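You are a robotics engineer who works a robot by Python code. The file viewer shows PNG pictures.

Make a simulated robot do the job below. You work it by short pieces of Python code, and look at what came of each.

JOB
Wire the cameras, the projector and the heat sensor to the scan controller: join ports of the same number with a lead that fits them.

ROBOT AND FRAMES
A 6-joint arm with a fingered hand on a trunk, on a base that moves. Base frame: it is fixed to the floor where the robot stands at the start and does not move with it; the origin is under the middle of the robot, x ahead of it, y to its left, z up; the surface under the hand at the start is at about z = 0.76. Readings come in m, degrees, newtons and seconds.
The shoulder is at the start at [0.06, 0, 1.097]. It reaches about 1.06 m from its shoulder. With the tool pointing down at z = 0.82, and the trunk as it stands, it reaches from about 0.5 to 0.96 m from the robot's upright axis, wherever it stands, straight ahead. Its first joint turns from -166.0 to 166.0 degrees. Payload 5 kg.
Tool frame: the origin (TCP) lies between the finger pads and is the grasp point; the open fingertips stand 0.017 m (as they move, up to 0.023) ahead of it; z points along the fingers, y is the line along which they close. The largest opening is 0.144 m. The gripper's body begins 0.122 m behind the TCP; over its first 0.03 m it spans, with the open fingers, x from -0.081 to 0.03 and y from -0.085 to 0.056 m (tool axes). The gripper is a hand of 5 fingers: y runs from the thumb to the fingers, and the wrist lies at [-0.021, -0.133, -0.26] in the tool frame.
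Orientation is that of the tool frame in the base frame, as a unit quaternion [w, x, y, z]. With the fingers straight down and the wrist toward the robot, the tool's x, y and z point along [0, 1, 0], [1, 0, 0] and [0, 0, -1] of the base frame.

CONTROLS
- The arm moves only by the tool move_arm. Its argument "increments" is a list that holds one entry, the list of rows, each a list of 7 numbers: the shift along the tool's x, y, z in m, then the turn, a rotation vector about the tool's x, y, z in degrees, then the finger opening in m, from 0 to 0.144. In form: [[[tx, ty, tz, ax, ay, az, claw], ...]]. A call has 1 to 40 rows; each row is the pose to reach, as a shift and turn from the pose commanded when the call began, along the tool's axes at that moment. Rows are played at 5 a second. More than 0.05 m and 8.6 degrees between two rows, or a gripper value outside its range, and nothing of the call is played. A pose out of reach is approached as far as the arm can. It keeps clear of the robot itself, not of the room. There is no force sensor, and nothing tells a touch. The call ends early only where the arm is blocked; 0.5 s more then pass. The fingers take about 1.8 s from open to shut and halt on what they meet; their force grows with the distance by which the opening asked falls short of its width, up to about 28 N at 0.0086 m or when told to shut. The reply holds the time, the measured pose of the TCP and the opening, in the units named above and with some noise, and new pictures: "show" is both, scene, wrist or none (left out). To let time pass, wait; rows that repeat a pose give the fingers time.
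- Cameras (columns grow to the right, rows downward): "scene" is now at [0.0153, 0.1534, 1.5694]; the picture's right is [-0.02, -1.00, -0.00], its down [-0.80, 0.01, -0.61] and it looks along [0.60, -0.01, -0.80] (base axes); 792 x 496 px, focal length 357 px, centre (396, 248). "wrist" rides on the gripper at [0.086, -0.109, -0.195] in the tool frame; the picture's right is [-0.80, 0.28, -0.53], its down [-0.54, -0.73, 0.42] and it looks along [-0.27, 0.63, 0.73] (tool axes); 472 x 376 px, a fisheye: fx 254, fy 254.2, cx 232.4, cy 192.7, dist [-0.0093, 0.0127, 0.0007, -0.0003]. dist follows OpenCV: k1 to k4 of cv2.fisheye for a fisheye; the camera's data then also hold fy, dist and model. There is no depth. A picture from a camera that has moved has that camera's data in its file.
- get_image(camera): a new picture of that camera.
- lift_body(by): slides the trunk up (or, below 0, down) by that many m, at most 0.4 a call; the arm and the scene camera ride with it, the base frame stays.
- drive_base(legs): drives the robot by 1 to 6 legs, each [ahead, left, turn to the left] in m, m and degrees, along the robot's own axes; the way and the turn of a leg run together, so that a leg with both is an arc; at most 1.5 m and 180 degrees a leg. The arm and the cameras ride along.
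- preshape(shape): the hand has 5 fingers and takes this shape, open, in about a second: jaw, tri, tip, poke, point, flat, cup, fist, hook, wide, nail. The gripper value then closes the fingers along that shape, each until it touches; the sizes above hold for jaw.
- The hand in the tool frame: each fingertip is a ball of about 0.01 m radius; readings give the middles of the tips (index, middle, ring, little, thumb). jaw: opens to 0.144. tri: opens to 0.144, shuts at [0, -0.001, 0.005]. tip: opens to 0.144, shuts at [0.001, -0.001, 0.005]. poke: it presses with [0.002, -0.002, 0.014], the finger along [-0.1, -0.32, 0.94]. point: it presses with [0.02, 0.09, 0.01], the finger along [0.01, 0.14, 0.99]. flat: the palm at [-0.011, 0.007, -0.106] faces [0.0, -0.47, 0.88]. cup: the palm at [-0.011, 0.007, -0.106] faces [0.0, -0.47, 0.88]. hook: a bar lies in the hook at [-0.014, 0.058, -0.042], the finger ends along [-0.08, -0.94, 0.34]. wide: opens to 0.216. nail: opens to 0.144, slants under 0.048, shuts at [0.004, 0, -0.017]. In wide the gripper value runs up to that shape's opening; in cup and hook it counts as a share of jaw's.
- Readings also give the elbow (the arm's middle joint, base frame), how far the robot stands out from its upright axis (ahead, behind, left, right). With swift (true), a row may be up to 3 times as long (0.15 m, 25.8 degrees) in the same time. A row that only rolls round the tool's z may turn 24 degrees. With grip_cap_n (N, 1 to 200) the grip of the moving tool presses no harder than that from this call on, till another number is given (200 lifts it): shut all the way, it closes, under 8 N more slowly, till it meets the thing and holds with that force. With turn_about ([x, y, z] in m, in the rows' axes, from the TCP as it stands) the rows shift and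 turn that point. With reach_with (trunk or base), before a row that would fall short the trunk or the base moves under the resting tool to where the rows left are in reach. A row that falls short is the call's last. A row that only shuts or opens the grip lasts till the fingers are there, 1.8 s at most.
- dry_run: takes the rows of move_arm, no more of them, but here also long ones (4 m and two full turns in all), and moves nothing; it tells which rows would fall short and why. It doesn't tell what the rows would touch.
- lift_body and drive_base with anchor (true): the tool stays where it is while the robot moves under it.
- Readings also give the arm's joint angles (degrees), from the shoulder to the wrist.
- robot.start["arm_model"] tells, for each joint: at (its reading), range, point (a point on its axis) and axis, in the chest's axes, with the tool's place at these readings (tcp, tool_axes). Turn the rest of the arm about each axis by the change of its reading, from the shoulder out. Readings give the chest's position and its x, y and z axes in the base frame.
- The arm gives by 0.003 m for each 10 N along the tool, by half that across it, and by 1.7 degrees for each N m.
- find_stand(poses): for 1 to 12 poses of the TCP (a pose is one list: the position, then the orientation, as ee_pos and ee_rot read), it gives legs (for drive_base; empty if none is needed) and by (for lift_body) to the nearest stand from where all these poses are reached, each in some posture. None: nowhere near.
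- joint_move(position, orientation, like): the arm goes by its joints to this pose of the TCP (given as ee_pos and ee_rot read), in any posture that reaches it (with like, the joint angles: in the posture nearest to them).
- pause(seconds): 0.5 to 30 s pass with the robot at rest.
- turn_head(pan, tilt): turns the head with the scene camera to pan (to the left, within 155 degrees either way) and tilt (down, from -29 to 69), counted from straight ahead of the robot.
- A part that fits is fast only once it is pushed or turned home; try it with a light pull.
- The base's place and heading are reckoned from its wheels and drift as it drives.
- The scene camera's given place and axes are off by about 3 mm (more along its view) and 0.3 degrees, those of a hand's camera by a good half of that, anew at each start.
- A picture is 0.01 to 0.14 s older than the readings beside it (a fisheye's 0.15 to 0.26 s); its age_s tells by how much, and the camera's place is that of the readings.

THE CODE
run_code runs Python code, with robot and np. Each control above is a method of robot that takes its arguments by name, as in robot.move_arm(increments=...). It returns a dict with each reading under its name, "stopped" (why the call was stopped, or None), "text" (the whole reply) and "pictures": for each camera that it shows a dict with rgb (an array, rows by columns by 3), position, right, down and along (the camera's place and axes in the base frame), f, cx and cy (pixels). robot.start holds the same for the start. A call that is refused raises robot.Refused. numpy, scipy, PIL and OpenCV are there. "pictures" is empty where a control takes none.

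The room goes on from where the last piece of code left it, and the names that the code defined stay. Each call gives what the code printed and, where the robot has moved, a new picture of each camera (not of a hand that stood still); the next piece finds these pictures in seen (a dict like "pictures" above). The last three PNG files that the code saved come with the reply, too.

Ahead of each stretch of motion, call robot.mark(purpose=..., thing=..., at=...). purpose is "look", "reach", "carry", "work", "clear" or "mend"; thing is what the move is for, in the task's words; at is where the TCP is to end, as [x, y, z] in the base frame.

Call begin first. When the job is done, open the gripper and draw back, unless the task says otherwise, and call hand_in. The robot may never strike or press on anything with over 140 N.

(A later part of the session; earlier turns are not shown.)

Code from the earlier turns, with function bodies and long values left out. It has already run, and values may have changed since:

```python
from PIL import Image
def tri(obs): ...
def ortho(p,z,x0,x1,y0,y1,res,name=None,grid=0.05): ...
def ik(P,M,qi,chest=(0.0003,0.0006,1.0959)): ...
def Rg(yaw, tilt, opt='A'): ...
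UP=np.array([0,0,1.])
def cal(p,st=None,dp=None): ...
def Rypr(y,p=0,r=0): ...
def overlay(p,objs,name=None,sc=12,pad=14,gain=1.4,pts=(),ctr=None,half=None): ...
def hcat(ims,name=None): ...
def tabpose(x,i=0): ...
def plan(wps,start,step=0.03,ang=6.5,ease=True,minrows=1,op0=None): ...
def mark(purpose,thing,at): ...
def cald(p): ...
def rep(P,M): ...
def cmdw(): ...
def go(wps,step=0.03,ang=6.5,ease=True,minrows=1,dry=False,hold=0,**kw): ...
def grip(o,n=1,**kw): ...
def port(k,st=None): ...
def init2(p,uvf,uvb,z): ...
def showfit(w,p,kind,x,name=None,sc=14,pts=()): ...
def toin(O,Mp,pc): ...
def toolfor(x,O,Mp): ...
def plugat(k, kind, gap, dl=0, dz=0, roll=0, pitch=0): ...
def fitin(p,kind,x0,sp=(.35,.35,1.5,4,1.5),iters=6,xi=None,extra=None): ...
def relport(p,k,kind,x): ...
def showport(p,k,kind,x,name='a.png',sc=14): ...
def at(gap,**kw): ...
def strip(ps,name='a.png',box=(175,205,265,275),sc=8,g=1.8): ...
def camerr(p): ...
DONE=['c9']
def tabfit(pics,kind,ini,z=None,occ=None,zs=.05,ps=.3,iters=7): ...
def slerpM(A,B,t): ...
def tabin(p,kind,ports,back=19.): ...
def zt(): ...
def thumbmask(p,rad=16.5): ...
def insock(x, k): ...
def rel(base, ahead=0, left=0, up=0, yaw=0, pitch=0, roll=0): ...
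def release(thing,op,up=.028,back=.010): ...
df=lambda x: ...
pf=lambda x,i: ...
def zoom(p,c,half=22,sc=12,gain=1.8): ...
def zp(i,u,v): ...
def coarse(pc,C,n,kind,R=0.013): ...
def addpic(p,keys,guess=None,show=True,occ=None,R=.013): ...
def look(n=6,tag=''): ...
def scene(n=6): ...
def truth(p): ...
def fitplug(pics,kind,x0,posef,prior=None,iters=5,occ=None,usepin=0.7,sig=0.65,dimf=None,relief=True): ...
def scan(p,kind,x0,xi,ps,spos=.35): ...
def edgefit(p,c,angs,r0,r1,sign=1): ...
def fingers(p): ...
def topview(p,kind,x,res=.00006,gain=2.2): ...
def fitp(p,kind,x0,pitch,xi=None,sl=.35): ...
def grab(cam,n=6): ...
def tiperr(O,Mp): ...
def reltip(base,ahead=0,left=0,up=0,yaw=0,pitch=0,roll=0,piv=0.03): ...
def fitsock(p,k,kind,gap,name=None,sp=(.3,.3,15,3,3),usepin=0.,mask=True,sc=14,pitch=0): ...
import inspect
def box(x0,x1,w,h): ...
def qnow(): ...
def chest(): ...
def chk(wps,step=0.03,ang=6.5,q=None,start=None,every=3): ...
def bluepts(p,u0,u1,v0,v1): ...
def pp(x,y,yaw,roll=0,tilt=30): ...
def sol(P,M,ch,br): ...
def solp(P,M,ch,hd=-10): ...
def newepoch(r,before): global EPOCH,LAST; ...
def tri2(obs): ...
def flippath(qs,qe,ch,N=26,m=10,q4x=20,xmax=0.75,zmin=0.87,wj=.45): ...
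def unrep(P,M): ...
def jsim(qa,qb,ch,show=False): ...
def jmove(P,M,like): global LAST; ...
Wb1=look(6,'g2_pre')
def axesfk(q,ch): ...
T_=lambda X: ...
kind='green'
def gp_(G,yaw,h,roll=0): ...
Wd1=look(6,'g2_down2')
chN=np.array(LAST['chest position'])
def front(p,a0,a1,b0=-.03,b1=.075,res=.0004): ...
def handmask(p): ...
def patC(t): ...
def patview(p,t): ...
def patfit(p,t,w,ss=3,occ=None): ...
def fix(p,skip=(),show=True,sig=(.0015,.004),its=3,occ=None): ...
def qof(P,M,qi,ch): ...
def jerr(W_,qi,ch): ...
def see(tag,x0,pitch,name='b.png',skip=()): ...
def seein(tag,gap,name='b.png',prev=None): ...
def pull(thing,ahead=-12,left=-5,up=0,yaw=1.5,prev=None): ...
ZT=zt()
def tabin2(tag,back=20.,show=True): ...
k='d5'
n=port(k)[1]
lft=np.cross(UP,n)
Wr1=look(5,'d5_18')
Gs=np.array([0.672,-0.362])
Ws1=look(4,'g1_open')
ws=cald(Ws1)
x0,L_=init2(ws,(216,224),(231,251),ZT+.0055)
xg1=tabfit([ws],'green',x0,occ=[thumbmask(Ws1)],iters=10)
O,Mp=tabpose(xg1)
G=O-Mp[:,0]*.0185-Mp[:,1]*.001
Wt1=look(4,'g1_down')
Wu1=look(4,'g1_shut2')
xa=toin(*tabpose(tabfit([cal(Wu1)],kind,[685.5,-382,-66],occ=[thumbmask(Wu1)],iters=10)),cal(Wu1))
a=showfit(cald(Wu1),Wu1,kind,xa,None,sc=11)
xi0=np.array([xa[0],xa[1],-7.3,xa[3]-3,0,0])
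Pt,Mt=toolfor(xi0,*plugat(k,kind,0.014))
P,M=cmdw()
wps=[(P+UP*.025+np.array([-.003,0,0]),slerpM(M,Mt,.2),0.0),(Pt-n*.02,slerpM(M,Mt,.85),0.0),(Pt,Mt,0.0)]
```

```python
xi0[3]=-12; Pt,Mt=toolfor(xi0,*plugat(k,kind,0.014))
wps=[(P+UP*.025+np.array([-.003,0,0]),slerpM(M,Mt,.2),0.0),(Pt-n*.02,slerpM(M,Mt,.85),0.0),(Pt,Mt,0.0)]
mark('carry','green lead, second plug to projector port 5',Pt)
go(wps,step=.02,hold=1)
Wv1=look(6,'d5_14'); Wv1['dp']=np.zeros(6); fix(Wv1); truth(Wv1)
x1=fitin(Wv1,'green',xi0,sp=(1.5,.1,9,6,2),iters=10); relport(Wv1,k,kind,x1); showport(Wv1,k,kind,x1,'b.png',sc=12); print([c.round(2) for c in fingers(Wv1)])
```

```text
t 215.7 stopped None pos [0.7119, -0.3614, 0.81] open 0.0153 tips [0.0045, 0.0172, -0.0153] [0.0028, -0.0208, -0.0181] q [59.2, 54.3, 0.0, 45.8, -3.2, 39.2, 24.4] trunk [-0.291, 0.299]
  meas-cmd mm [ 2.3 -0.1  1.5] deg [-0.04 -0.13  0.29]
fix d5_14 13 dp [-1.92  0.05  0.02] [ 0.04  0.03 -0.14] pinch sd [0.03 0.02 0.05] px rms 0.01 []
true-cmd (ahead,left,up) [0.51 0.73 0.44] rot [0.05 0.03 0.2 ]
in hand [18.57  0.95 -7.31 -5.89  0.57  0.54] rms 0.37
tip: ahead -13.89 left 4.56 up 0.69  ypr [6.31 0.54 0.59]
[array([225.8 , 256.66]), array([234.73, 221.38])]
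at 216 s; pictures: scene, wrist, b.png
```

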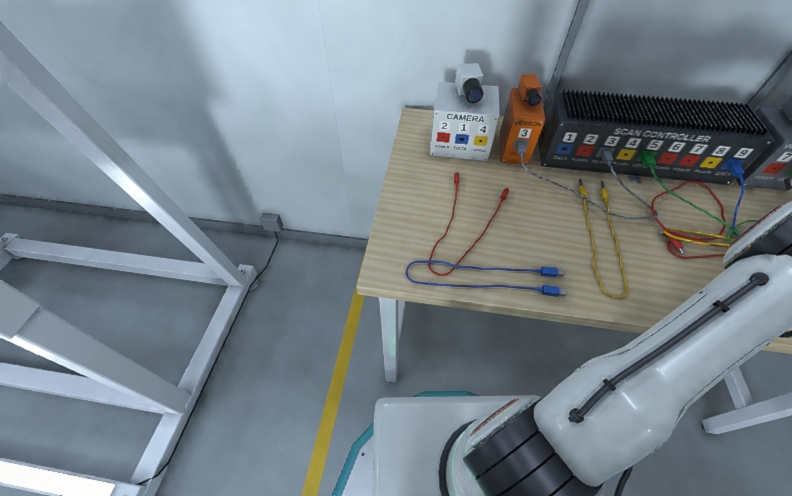

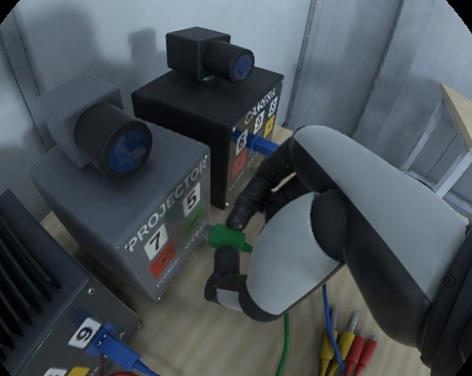

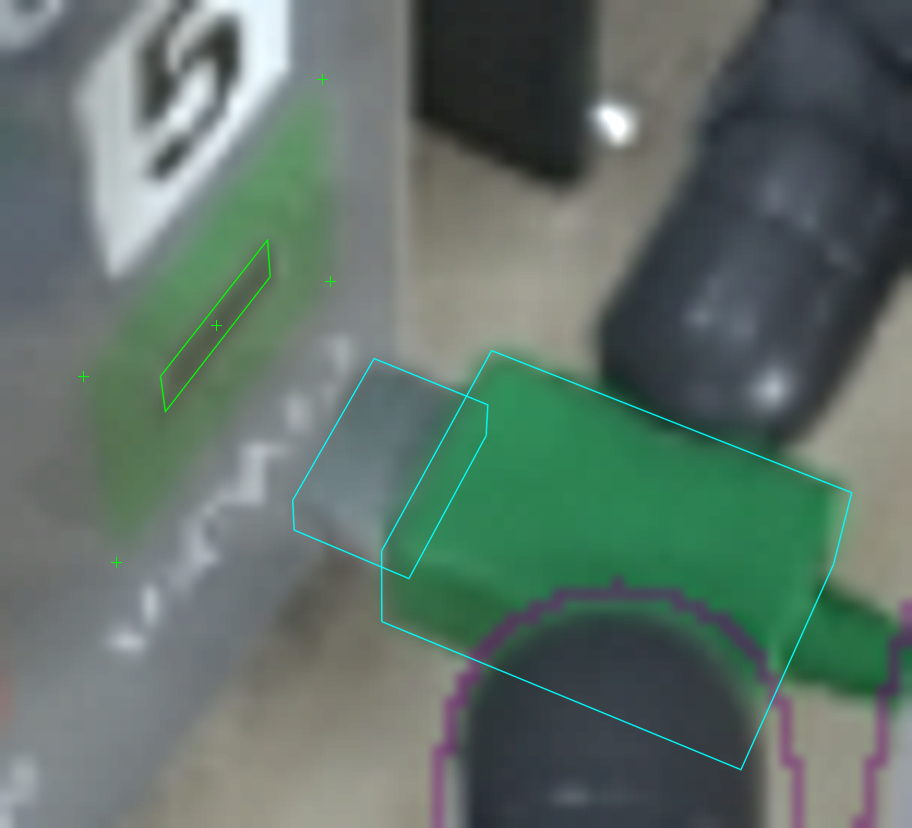

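```python
x1=fitp(Wv1,kind,np.array([18.6,.9,-7.5,-6,0,0]),0.5,sl=3); O,Mp=relport(Wv1,k,kind,x1); REF=(O,Mp,cmdw())
P,M=at(0.003,dl=-0.0001); mark('work','green lead, plug into projector port 5',P)
go([(P,M,0.0)],step=0.006,hold=1)
Ww1,x2,REF=see('d5_3',x1,0.5)
```

```text
in hand [18.6   0.84 -7.51 -5.94  0.5   0.25] rms 0.36 du -8.93
tip: ahead -13.84 left 4.44 up 0.46  ypr [6.26 0.47 0.3 ]
t 216.7 stopped None pos [0.7207, -0.3653, 0.8064] open 0.0154 tips [0.0045, 0.0172, -0.0153] [0.0031, -0.0192, -0.0181] q [56.9, 55.2, 0.0, 44.2, -14.8, 39.9, 39.4] trunk [-0.291, 0.299]
  meas-cmd mm [ 1.2 -0.  -1.9] deg [ 0.12 -0.31  0.13]
true-cmd (ahead,left,up) [ 0.53 -0.06  0.2 ] rot [ 0.2  -0.42  0.11]
in hand [18.54  0.75 -7.52 -5.71  0.5   1.16] rms 0.39 du -8.69
tip: ahead -3.06 left -0.84 up -0.03  ypr [0.14 0.44 1.05]
at 217 s; pictures: scene, wrist, b.png
```

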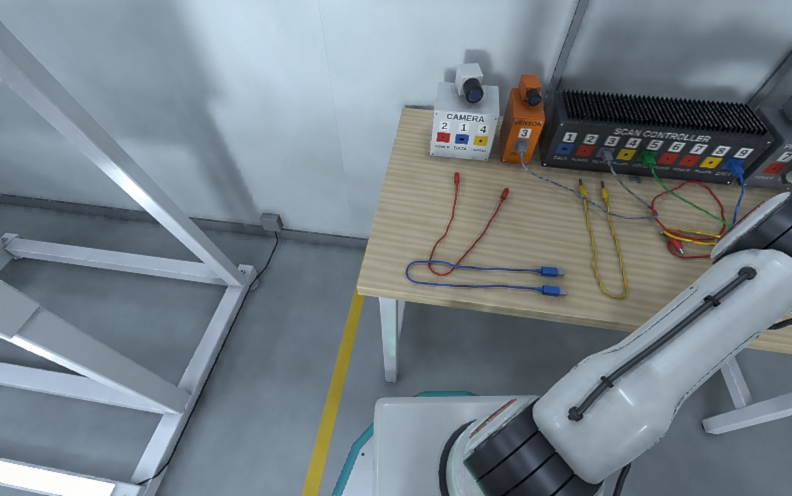

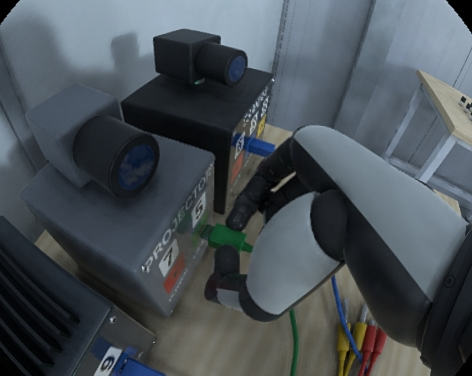

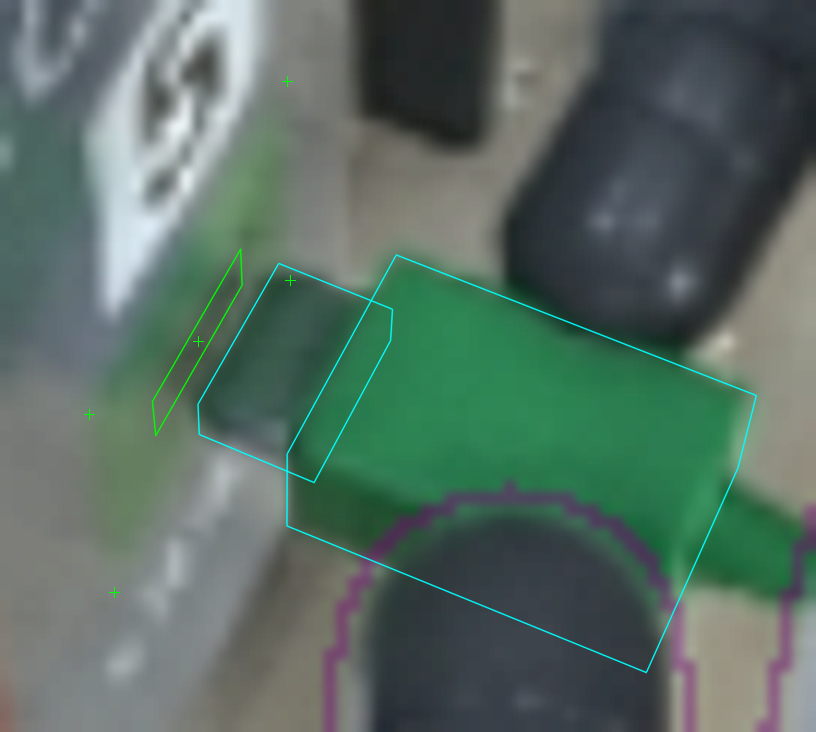

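```python
B_=cmdw(); go([(*rel(B_,ahead=1.8,left=.65),0.0),(*rel(B_,ahead=4.5,left=.7),0.0),(*rel(B_,ahead=10,left=2.4,yaw=-1.5),0.0)],step=0.003)
Wx1,x4=seein('d5_in',5.0,prev=Ww1)
```

```text
t 218.3 stopped None pos [0.7278, -0.3677, 0.8096] open 0.0153 tips [0.0048, 0.016, -0.0158] [0.0002, -0.0193, -0.0191] q [55.9, 56.9, 0.0, 41.0, -19.2, 42.4, 43.5] trunk [-0.291, 0.299]
  meas-cmd mm [-1.9 -2.9  1.3] deg [ 0.16  0.01 -0.26]
true-cmd (ahead,left,up) [-2.31 -2.29  3.  ] rot [ 0.29 -0.02  0.11]
socket: gap,left,up,ypr [ 6.26 -0.06 -0.04  4.6  -2.33  1.82] | hole-pinch line yaw 4.7 pitch -8.6 dist 23.0 | in hand [16.8 -0.4 -9.2  0.2 -1.9  1.8] du -7.0
at 218 s; pictures: scene, wrist, b.png
```

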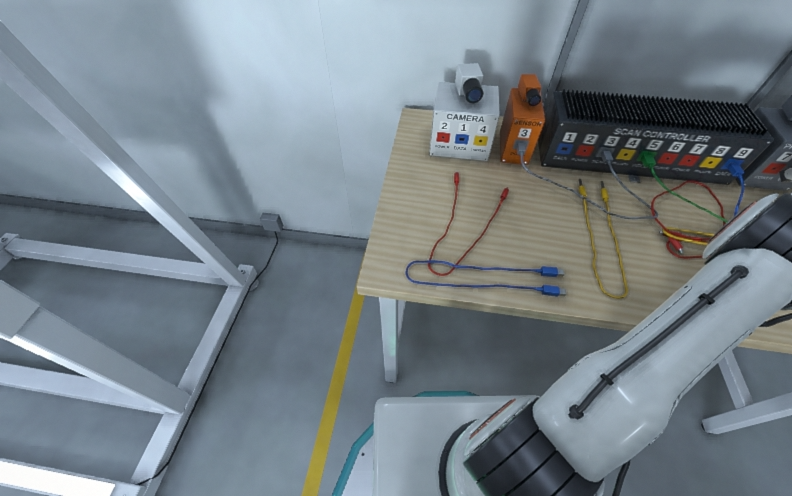

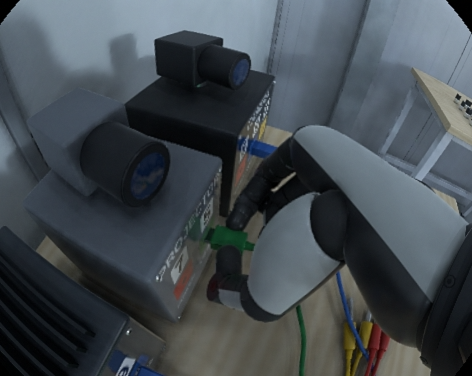

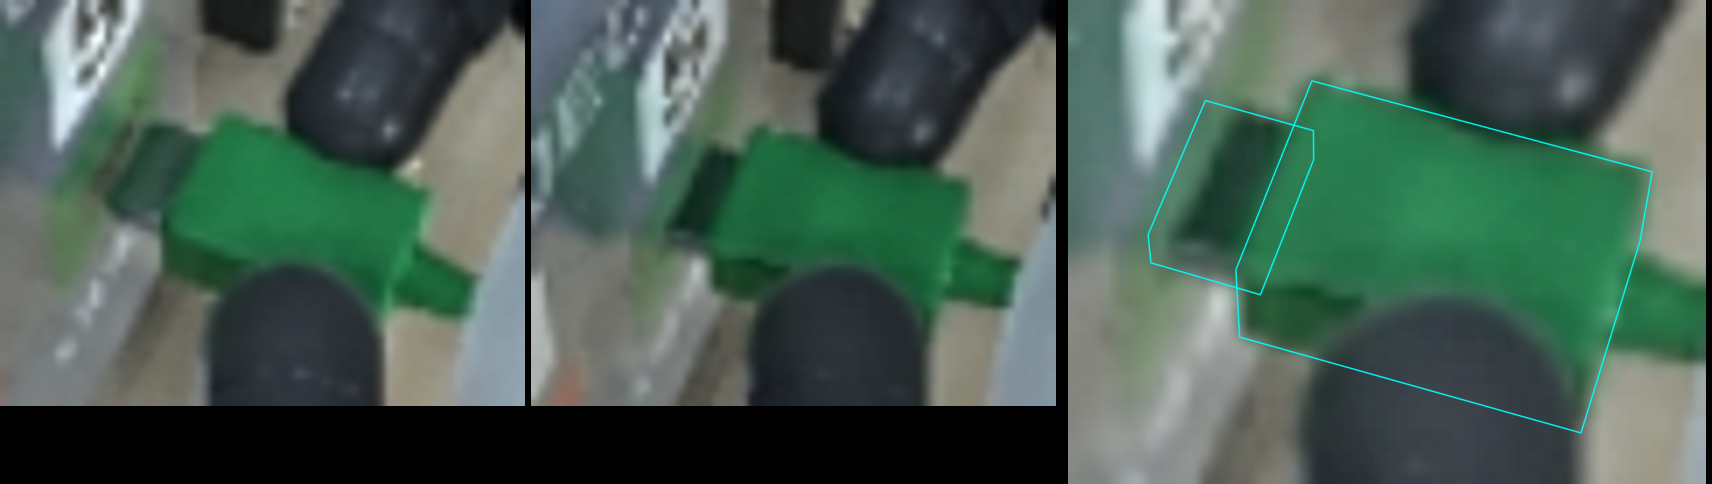

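```python
B_=cmdw(); go([(*rel(B_,ahead=2,left=2.2,up=-2.4,yaw=-1.5),0.0),(*rel(B_,ahead=7.5,left=4.0,up=-3.8,yaw=-3),0.0)],step=0.003,grip_cap_n=200)
Wy1,x4=seein('d5_in2',1.5,prev=Wx1)
```

```text
t 219.8 stopped None pos [0.7342, -0.3663, 0.8074] open 0.0144 tips [0.004, 0.0172, -0.0155] [0.0018, -0.019, -0.0187] q [54.7, 57.1, 0.0, 41.2, -23.8, 42.4, 50.0] trunk [-0.291, 0.299]
  meas-cmd mm [-3.5 -3.9  2.9] deg [-0.   -0.38  0.1 ]
true-cmd (ahead,left,up) [-4.05 -3.94  3.9 ] rot [ 0.11 -0.26  0.03]
socket: gap,left,up,ypr [ 0.47  0.32 -0.07 -3.52 -2.08  1.9 ] | hole-pinch line yaw -1.5 pitch -1.9 dist 17.2 | in hand [16.8  0.5 -6.6 -4.8 -1.9  2.1] du -7.8
at 220 s; pictures: scene, wrist, b.png
```

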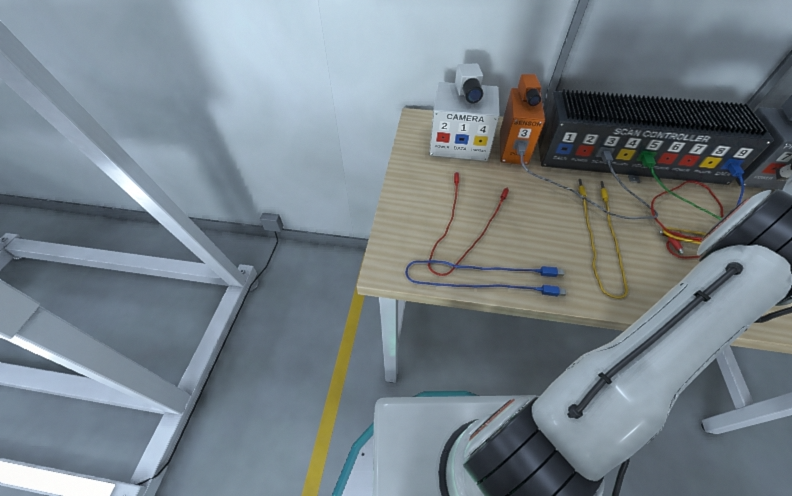

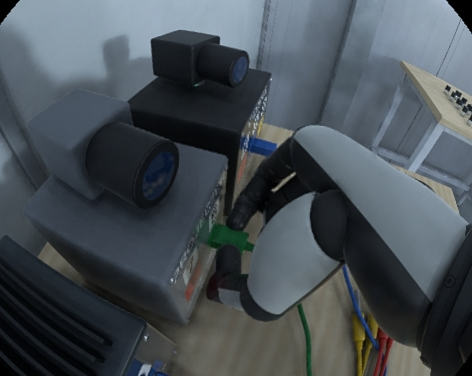

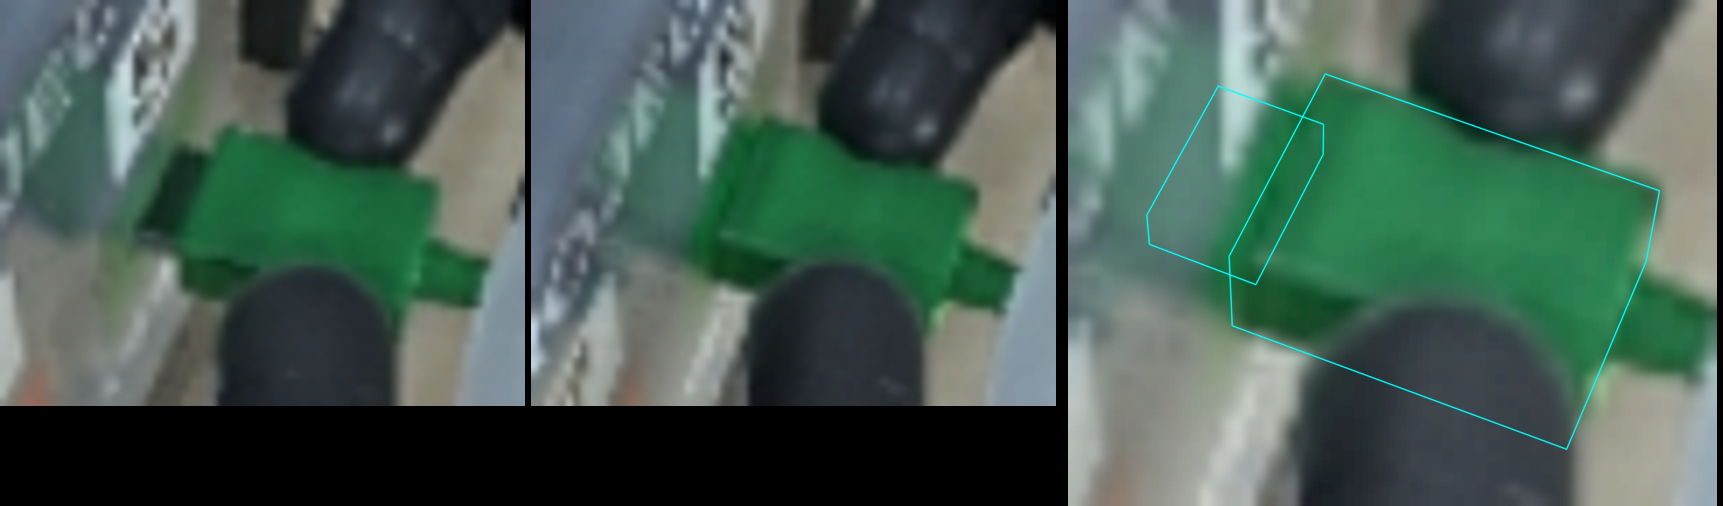

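```python
B_=cmdw(); go([(*rel(B_,ahead=3.5,left=1.3,up=-1.2),0.0)],step=0.003)
Wz1,x4=seein('d5_home',0.0,name='a.png',prev=Wy1)
Wa2,x5=pull('green lead, light pull at projector port 5',ahead=-11.5,left=-6,up=5.5,prev=Wz1)
```

```text
t 220.3 stopped None pos [0.7345, -0.3664, 0.8072] open 0.0146 tips [0.004, 0.0172, -0.0155] [0.0018, -0.019, -0.0187] q [54.6, 57.3, 0.0, 40.9, -24.0, 42.5, 50.3] trunk [-0.291, 0.299]
  meas-cmd mm [-6.8 -4.7  3.9] deg [ 0.07 -0.52 -0.24]
true-cmd (ahead,left,up) [-7.28 -5.09  4.95] rot [ 0.33 -0.25 -0.16]
socket: gap,left,up,ypr [ 0.37  0.55 -0.11 -3.87 -2.14  2.14] | hole-pinch line yaw -2.1 pitch -1.4 dist 16.9 | in hand [16.6  0.7 -6.5 -4.9 -1.9  2.1] du -7.8
t 221.8 stopped None pos [0.732, -0.3663, 0.8088] open 0.0145 tips [0.0038, 0.0174, -0.0151] [0.0043, -0.0201, -0.0177] q [55.2, 57.0, 0.0, 40.9, -21.9, 42.8, 46.7] trunk [-0.291, 0.299]
  meas-cmd mm [ 3.  -0.8  0. ] deg [-0.06  0.24 -0.13]
true-cmd (ahead,left,up) [2.64 0.2  0.15] rot [ 0.09  0.18 -0.14]
socket: gap,left,up,ypr [ 0.36  0.26 -0.07 -3.29 -2.23  2.07] | hole-pinch line yaw 0.3 pitch -3.5 dist 18.6 | in hand [18.3  1.  -7.1 -5.9 -1.6  2.3] du -9.6
at 222 s; pictures: scene, wrist, a.png, b.png
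```

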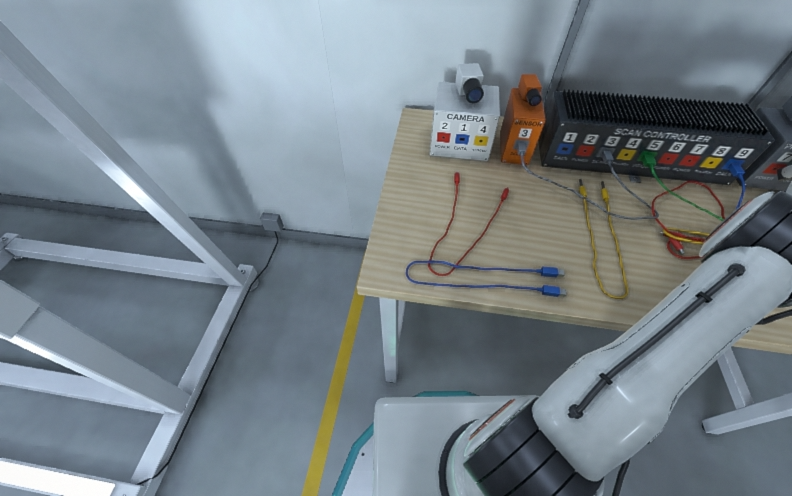

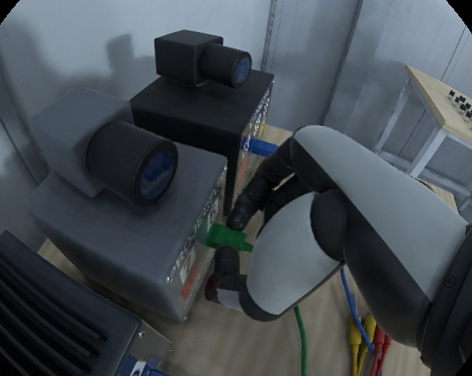

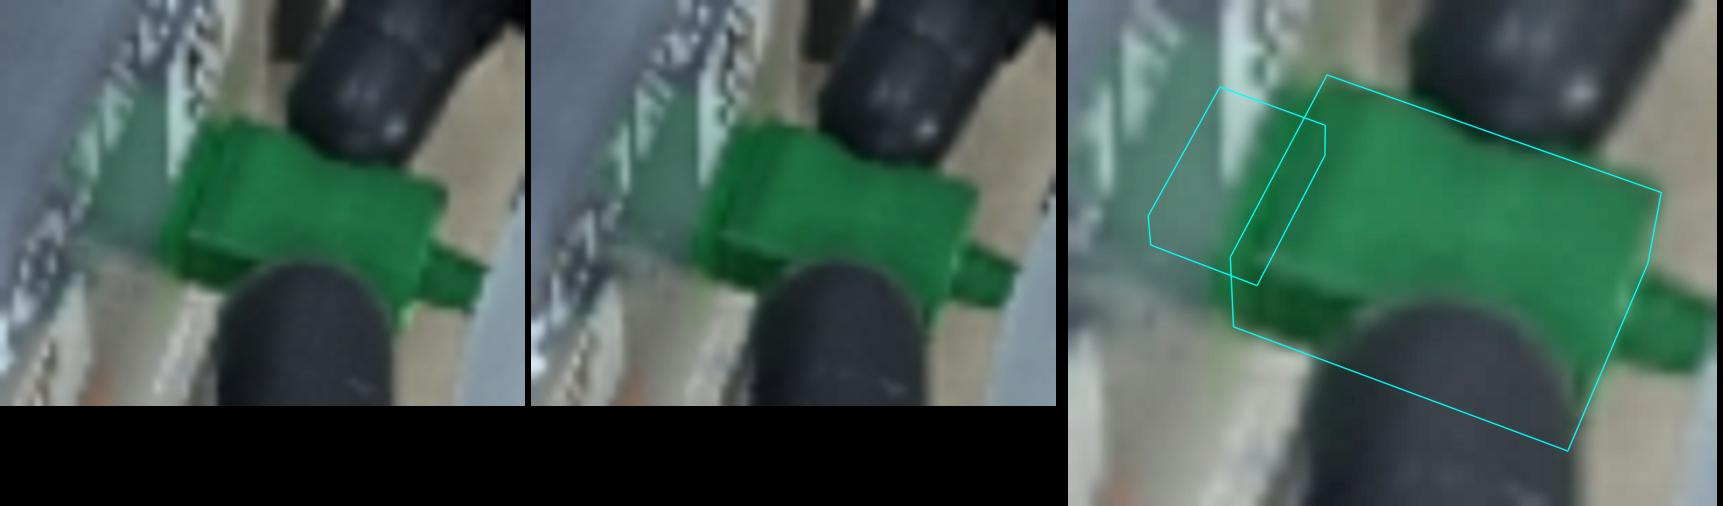

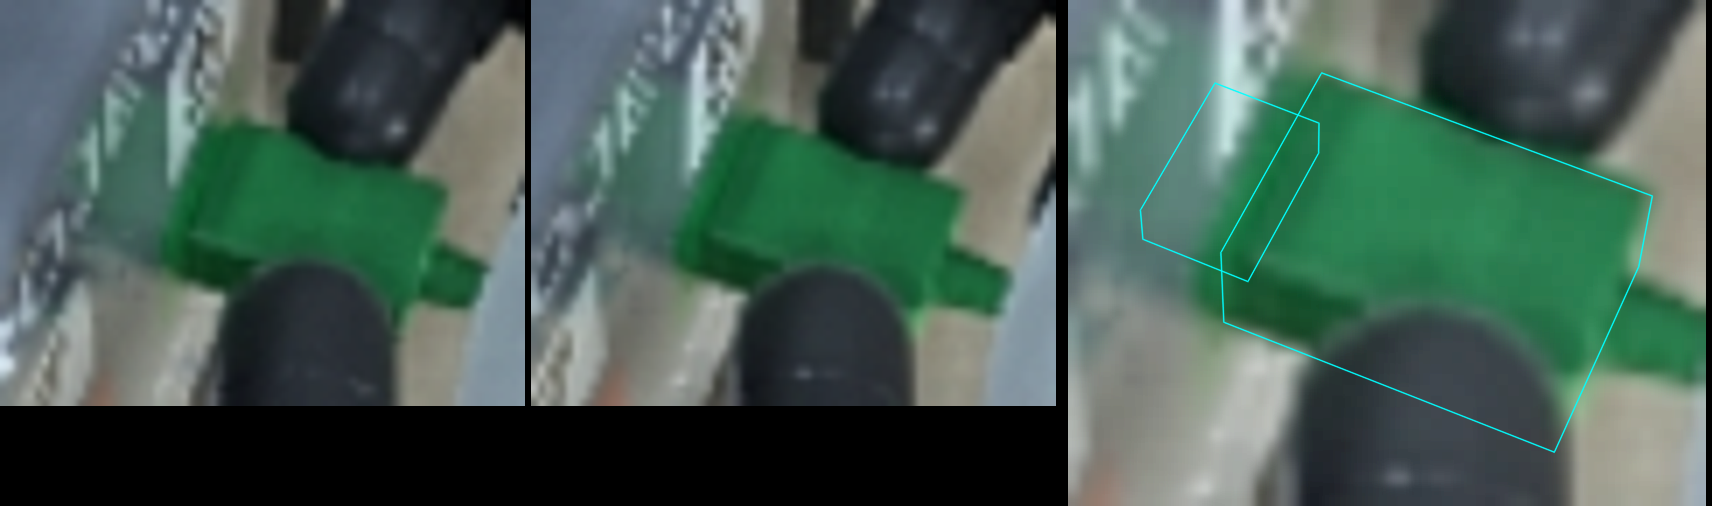

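```python
DONE.append('d5')
S13=scene(8); Sc=cal(S13)
pics=[cal(Wb1),cal(Wd1),Sc]
x0,_=init2(cal(Wd1),(177,160),(204,160),ZT+.006); xb1=tabfit(pics,'blue',x0,iters=9)
x0,_=init2(cal(Wd1),(183,136),(206,136),ZT+.006); xb2=tabfit(pics,'blue',x0,iters=9)
hcat([overlay(p_,[('blue',*tabpose(xb1)),('blue',*tabpose(xb2))],None,sc=8,pad=6) for p_ in pics],'a.png')
kind='blue'; O,Mp=tabpose(xb1); G=O-Mp[:,0]*.020; lf=Mp[:,1]; yw=xb1[3]
P,M=cmdw(); w1=(P+UP*.028-n*.010,M,.026)
wps=[w1,(w1[0]+UP*.035-n*.07+lft*.05,Rg(-18,30),.025),(np.array([.60,-.08,.875]),Rg(-45,30),.024),(np.array([.55,.16,.85]),Rg(-82,30),.022),(*gp_(G,yw+2,.055),.022),(*gp_(G,yw+2,.036),.022),(*gp_(G,yw+2,.021),.022),(*gp_(G+lf*.021,yw+5,.0205),.022),(*gp_(G+lf*.019,yw+5,.0105),.022)]
chk(wps,step=.04)
```

```text
blue table pose [517.63 209.54 765.08 -96.56   0.07] sd [0.05 0.04 0.05 0.17 0.16] rms 0.71
blue table pose [ 474.35  218.83  765.52 -100.01    0.55] sd [0.05 0.04 0.05 0.19 0.17] rms 0.76
0 [ 0.721 -0.372  0.827] [ 56.  55.   0.  43. -21.  43.  45.] 
3 [ 0.652 -0.3    0.872] [ 54.  32.   0.  75. -39.  39.  75.] 
6 [ 0.621 -0.19   0.874] [ 44.  17.   0.  95. -62.  49. 106.] 
9 [ 0.598 -0.071  0.875] [ 32.   8.   0. 107. -72.  70. 121.] 
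12 [0.576 0.048 0.868] [ 17.   7.   0. 110. -75.  97. 132.] 
15 [0.551 0.157 0.851] [  6.  10.   0. 109. -72. 117. 143.] 
18 [0.518 0.224 0.771] [  2.  16.   0. 113. -59. 113. 163.] 
20 [0.537 0.222 0.753] [  1.  19.   0. 112. -59. 110. 164.] 
rows 21 max joint step 13.9
at 222 s; pictures: a.png
```

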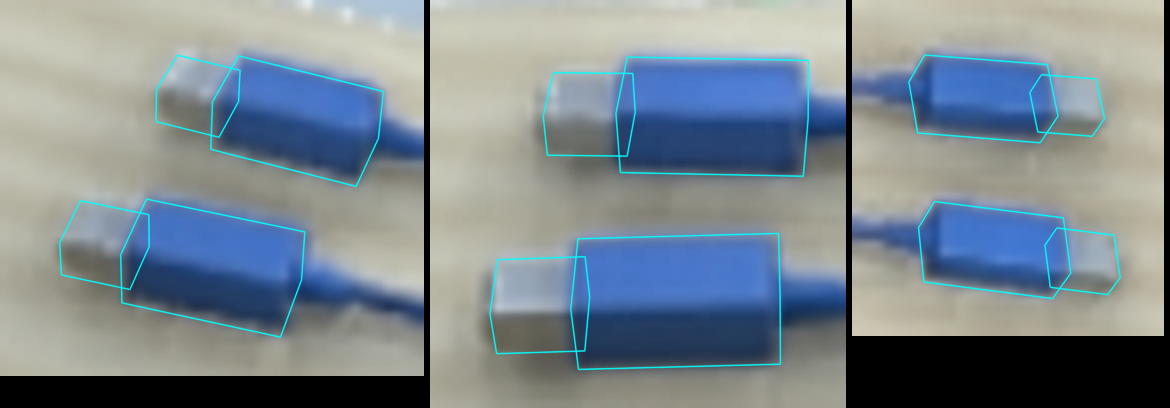

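```python
src=inspect.getsource(plan).replace("np.linalg.norm(Ps[i+1]-Ps[i])/step,","np.linalg.norm(Ps[i+1]-Ps[i])/(wps[i][3] if len(wps[i])>3 else step),")
exec(src)
w1=release('green lead, projector port 5',0.026)
wps=[(*w1,.02),wps[1],wps[2],wps[3],(*wps[4],.03),(*wps[5],.016),(*wps[6],.012),(*wps[7],.011),(*wps[8],.010)]
mark('reach','blue lead, far plug',wps[-1][0])
go(wps,step=.043,ang=7.5,dry=True)
go(wps,step=.043,ang=7.5)
Wb2=look(5,'b1_down'); camerr(Wb2)
xa=tabin(Wb2,kind,[],20); showfit(cald(Wb2),Wb2,kind,xa,'b.png',sc=12);
```

```text
t 223.3 stopped None pos [0.7317, -0.3659, 0.8088] open 0.0273 tips [0.003, 0.0238, -0.0159] [0.0026, -0.0255, -0.0182] q [55.3, 56.8, 0.0, 41.2, -21.8, 42.6, 46.6] trunk [-0.291, 0.299]
  meas-cmd mm [ 2.7 -0.4  0. ] deg [ 0.15  0.09 -0.07]
27 every row is in reach
fingertips at the last pose, as now bent (base frame): [[0.518, 0.235, 0.768], [0.549, 0.273, 0.806], [0.555, 0.298, 0.804], [0.554, 0.319, 0.806], [0.567, 0.234, 0.77]]
t 229.1 stopped None pos [0.543, 0.23, 0.7565] open 0.023 tips [0.0041, 0.0205, -0.0156] [0.0026, -0.0228, -0.0183] q [1.3, 19.2, 0.0, 111.2, -59.4, 110.6, 163.3] trunk [-0.291, 0.299]
  meas-cmd mm [2.2 1.1 3.8] deg [-0.08 -0.03 -0.06]
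cam-cmd: ahead 1.8 left 1.9 up 1.8 rot [-0.23 -0.01 -0.04]
blue table pose [538.28 210.17 765.8  -89.05   0.22] sd [0.05 0.04 0.05 0.21 0.3 ] rms 0.45
in hand (table) [18.74 -2.94 -6.34  2.55 -0.01 -0.01]
at 229 s; pictures: scene, wrist, b.png
```

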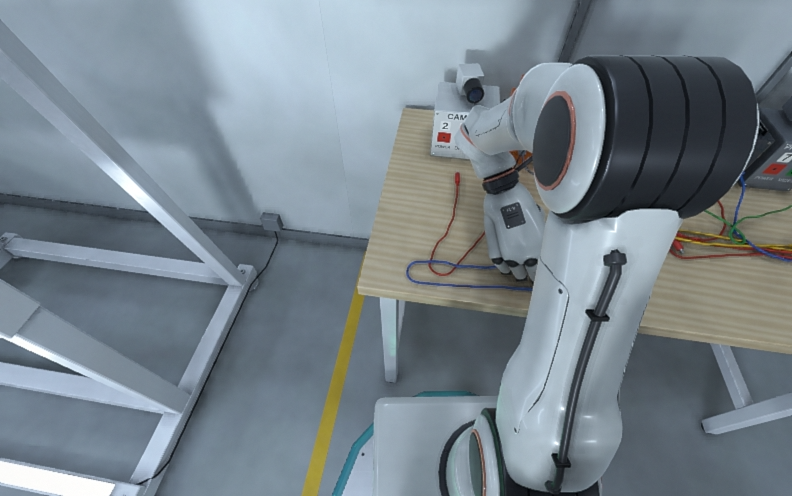

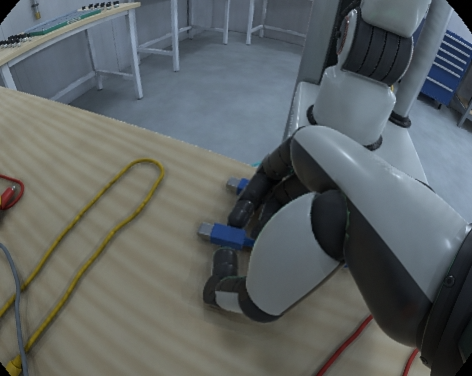

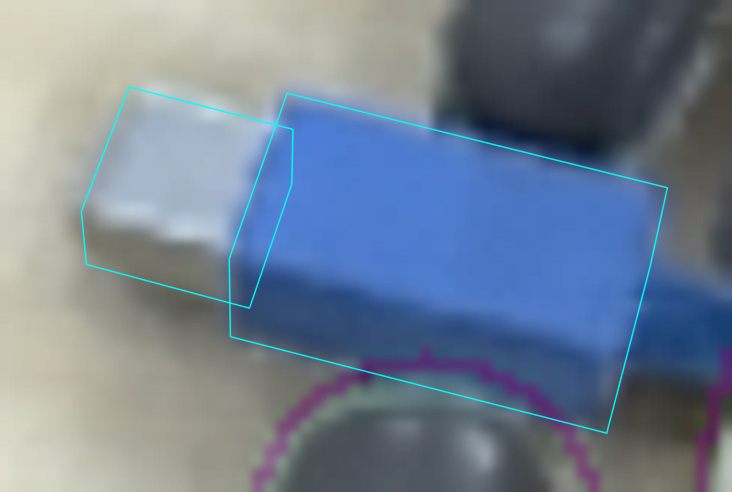

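```python
grip(0.0,1,grip_cap_n=14)
Wc2=look(4,'b1_shut'); xa=tabin(Wc2,kind,[],19); print([c.round(2) for c in fingers(Wc2)])
k='d1'; n=port(k)[1]; lft=np.cross(UP,n)
xi0=np.array([xa[0],0.3,-6.7,-2,0,0])
Pt,Mt=toolfor(xi0,*plugat(k,kind,0.014)); P,M=cmdw()
wps=[(P+UP*.025+np.array([.004,0,0]),M,0.0,.016),(np.array([.66,.29,.825]),Rg(-50,30),0.0),(Pt-n*.04+UP*.004,slerpM(M,Mt,.93),0.0),(Pt,Mt,0.0,.02)]
chk(wps,step=.035)
mark('carry','blue lead, plug to camera port 1',Pt)
go(wps,step=.035,hold=1)
def first(tag,xi0,sp=(1.5,.1,9,6,2)):
    W_=look(6,tag); W_['dp']=np.zeros(6); fix(W_); truth(W_)
    c_,ci_=fingers(W_); x0=xi0.copy(); x0[3]=(c_[0]-ci_[0]+6.5)*1.8
    x=fitin(W_,kind,xi0,sp=sp,iters=10,xi=x0); relport(W_,k,kind,x); showport(W_,k,kind,x,'b.png',sc=12); print([c.round(2) for c in (c_,ci_)]); return W_,x
Wd2,x1=first('d1_14',xi0)
```

```text
t 229.8 stopped None pos [0.5431, 0.2304, 0.7565] open 0.0133 tips [0.0034, 0.0147, -0.016] [0.0041, -0.0188, -0.0176] q [1.3, 19.1, 0.0, 111.2, -59.3, 110.5, 163.3] trunk [-0.291, 0.299]
  meas-cmd mm [2.3 1.5 3.8] deg [-0.08 -0.03 -0.06]
blue table pose [542.38 210.16 765.81 -87.86   0.14] sd [0.04 0.04 0.05 0.21 0.29] rms 0.47
in hand (table) [19.06  0.66 -6.23  3.73 -0.04 -0.09]
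[array([225.75, 256.13]), array([234.89, 223.43])]
0 [0.538 0.222 0.76 ] [  2.  19.   0. 111. -60. 111. 162.] 
3 [0.558 0.229 0.796] [ -2.  14.   0. 112. -65. 113. 155.] 
6 [0.617 0.264 0.819] [ -9.  13.   0. 109. -70. 110. 146.] 
9 [0.681 0.304 0.824] [-14.  14.   0. 107. -73. 101. 141.] 
12 [0.749 0.356 0.817] [-18.  17.   0. 104. -74.  90. 137.] 
15 [0.811 0.37  0.81 ] [-16.  20.   0. 102. -74.  76. 132.] 
17 [0.83  0.364 0.808] [-15.  21.   0. 100. -74.  72. 131.] 
rows 18 max joint step 5.7
t 234.8 stopped None pos [0.8345, 0.3719, 0.8095] open 0.0099 tips [0.0047, 0.0138, -0.015] [0.0045, -0.0189, -0.018] q [-14.9, 20.9, 0.0, 99.9, -73.7, 73.0, 130.3] trunk [-0.291, 0.299]
  meas-cmd mm [0.8 0.9 1.5] deg [-0.07  0.26 -0.17]
fix d1_14 15 dp [-0.65  1.44 -0.22] [-0.03  0.04 -0.08] pinch sd [0.04 0.07 0.1 ] px rms 0.06 [('Pc2', [-0.7, 0.9]), ('Lc4', [0.2, 2.1]), ('Tc3', [-1.4, -1.4]), ('Tc4', [1.7, -0.6])]
true-cmd (ahead,left,up) [-0.04  1.24  0.23] rot [-0.08  0.33 -0.15]
in hand [20.06  1.96 -6.72  4.56  5.74 -0.19] rms 0.59
tip: ahead -13.47 left 6.46 up 3.23  ypr [ 6.41  5.41 -0.24]
[array([226.17, 254.98]), array([233.63, 224.56])]
at 235 s; pictures: scene, wrist, b.png
```

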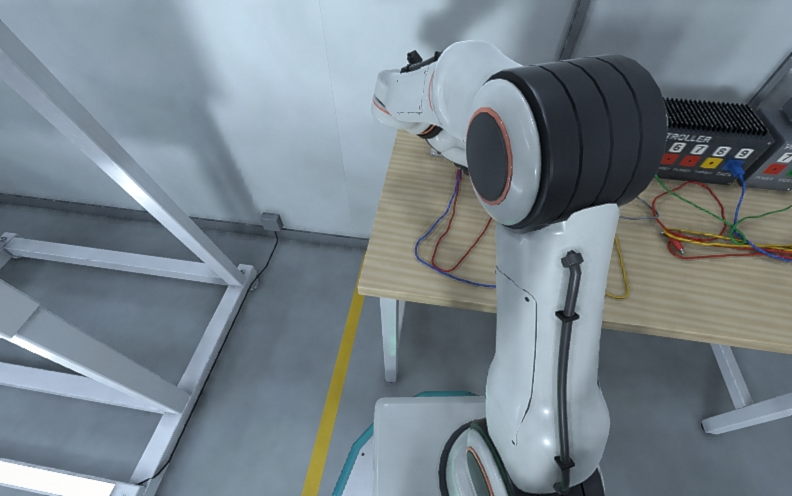

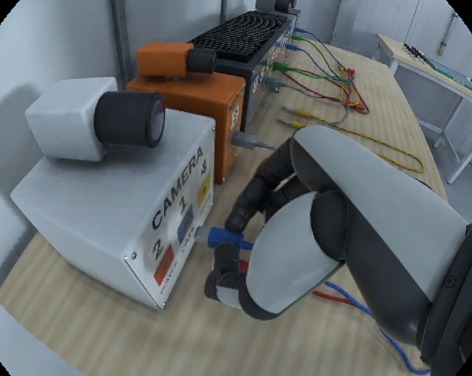

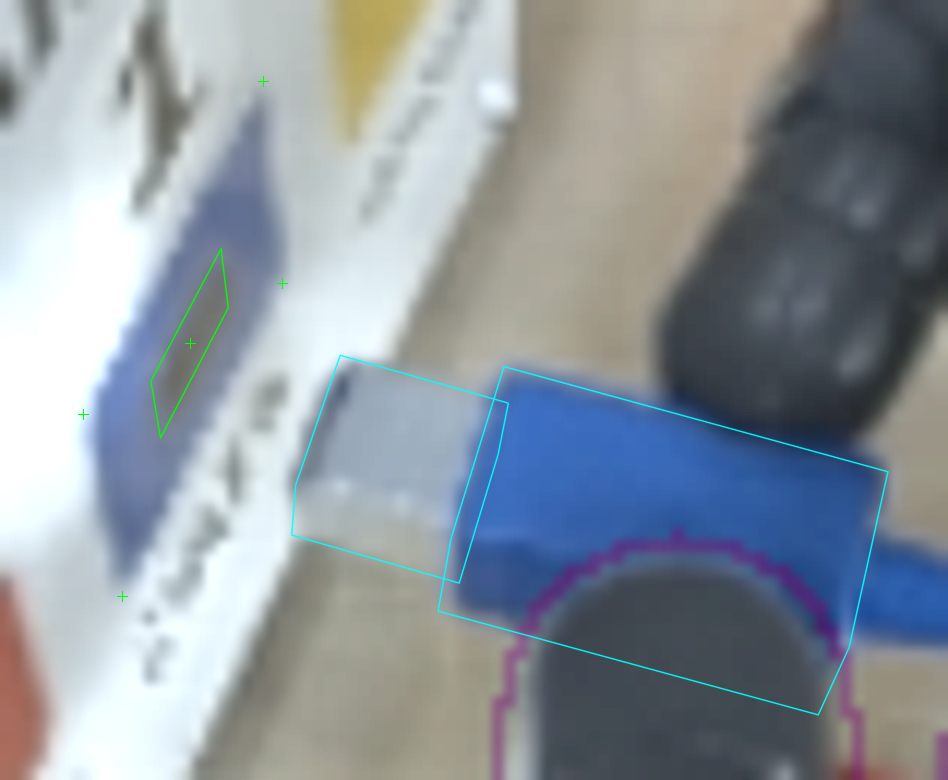

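```python
def cmpv(Wref,xref,W_,x_,pts=(0,3,6)):
    xs_=[fitp(W_,kind,x_*[1,1,1,1,1,0],pt,sl=3) for pt in pts]
    ims=[topview(Wref,kind,xref)]+[topview(W_,kind,z,gain=2.2) for z in xs_]
    Image.fromarray(np.vstack([np.hstack(ims[:2]),np.hstack(ims[2:])])).save('a.png')
    strip([Wref,W_],'c.png',box=(190,214,262,264),sc=12,g=1.7); return xs_
xs_=cmpv(Wc2,xa,Wd2,x1)
```

```text
in hand [19.79  1.82 -6.73  1.76  0.02 -0.27] rms 0.64 du -7.46
in hand [19.9   1.91 -6.73  3.11  3.01 -0.03] rms 0.60 du -7.46
in hand [20.08  1.97 -6.73  4.66  6.   -0.11] rms 0.58 du -7.46
at 235 s; pictures: a.png, c.png
```

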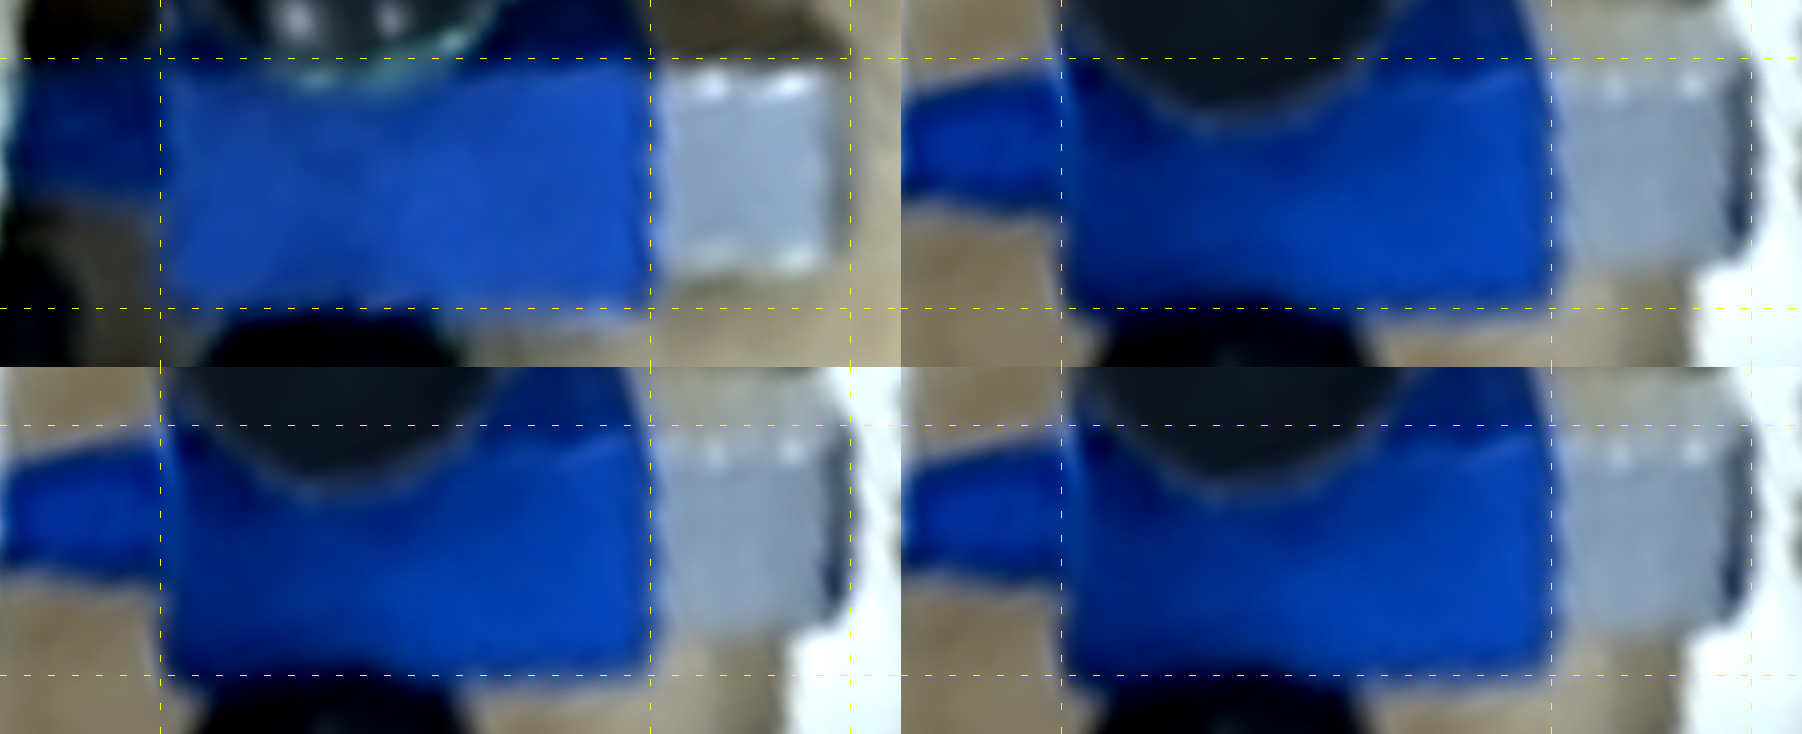

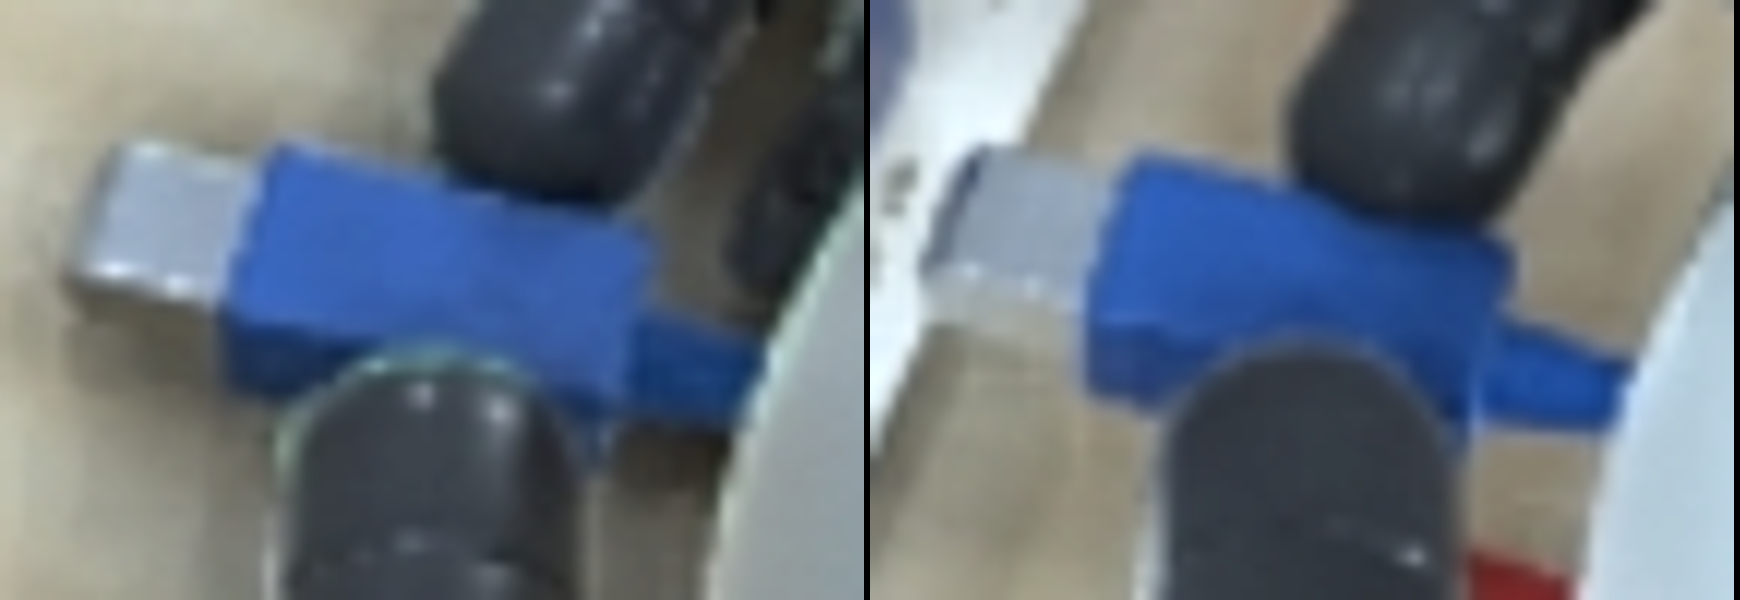

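```python
x1=fitp(Wd2,kind,np.array([19.8,1.8,-6.9,2.5,0,0]),1.5,sl=3); O,Mp=relport(Wd2,k,kind,x1); REF=(O,Mp,cmdw())
P,M=at(0.003,dl=-0.0001,pitch=.5); mark('work','blue lead, plug into camera port 1',P)
go([(P,M,0.0)],step=0.006,hold=1)
We2,x2,REF=see('d1_3',x1,1.5)
```

```text
in hand [19.87  1.77 -6.91  2.39  1.52 -0.15] rms 0.62 du -7.46
tip: ahead -13.41 left 5.07 up 0.67  ypr [ 4.25  1.18 -0.21]
t 235.6 stopped None pos [0.8422, 0.3657, 0.8071] open 0.0099 tips [0.0047, 0.0138, -0.015] [0.0045, -0.0189, -0.018] q [-14.6, 23.8, 0.0, 95.5, -73.1, 77.4, 129.1] trunk [-0.291, 0.299]
  meas-cmd mm [-0.7 -0.5 -0.5] deg [-0.04  0.08  0.33]
true-cmd (ahead,left,up) [-2.43  0.82  0.86] rot [0.28 0.42 0.49]
in hand [19.67  1.7  -6.94  2.33  1.49 -0.34] rms 0.60 du -7.53
tip: ahead -5.71 left -0.24 up 0.55  ypr [0.56 0.39 0.15]
at 236 s; pictures: scene, wrist, b.png
```

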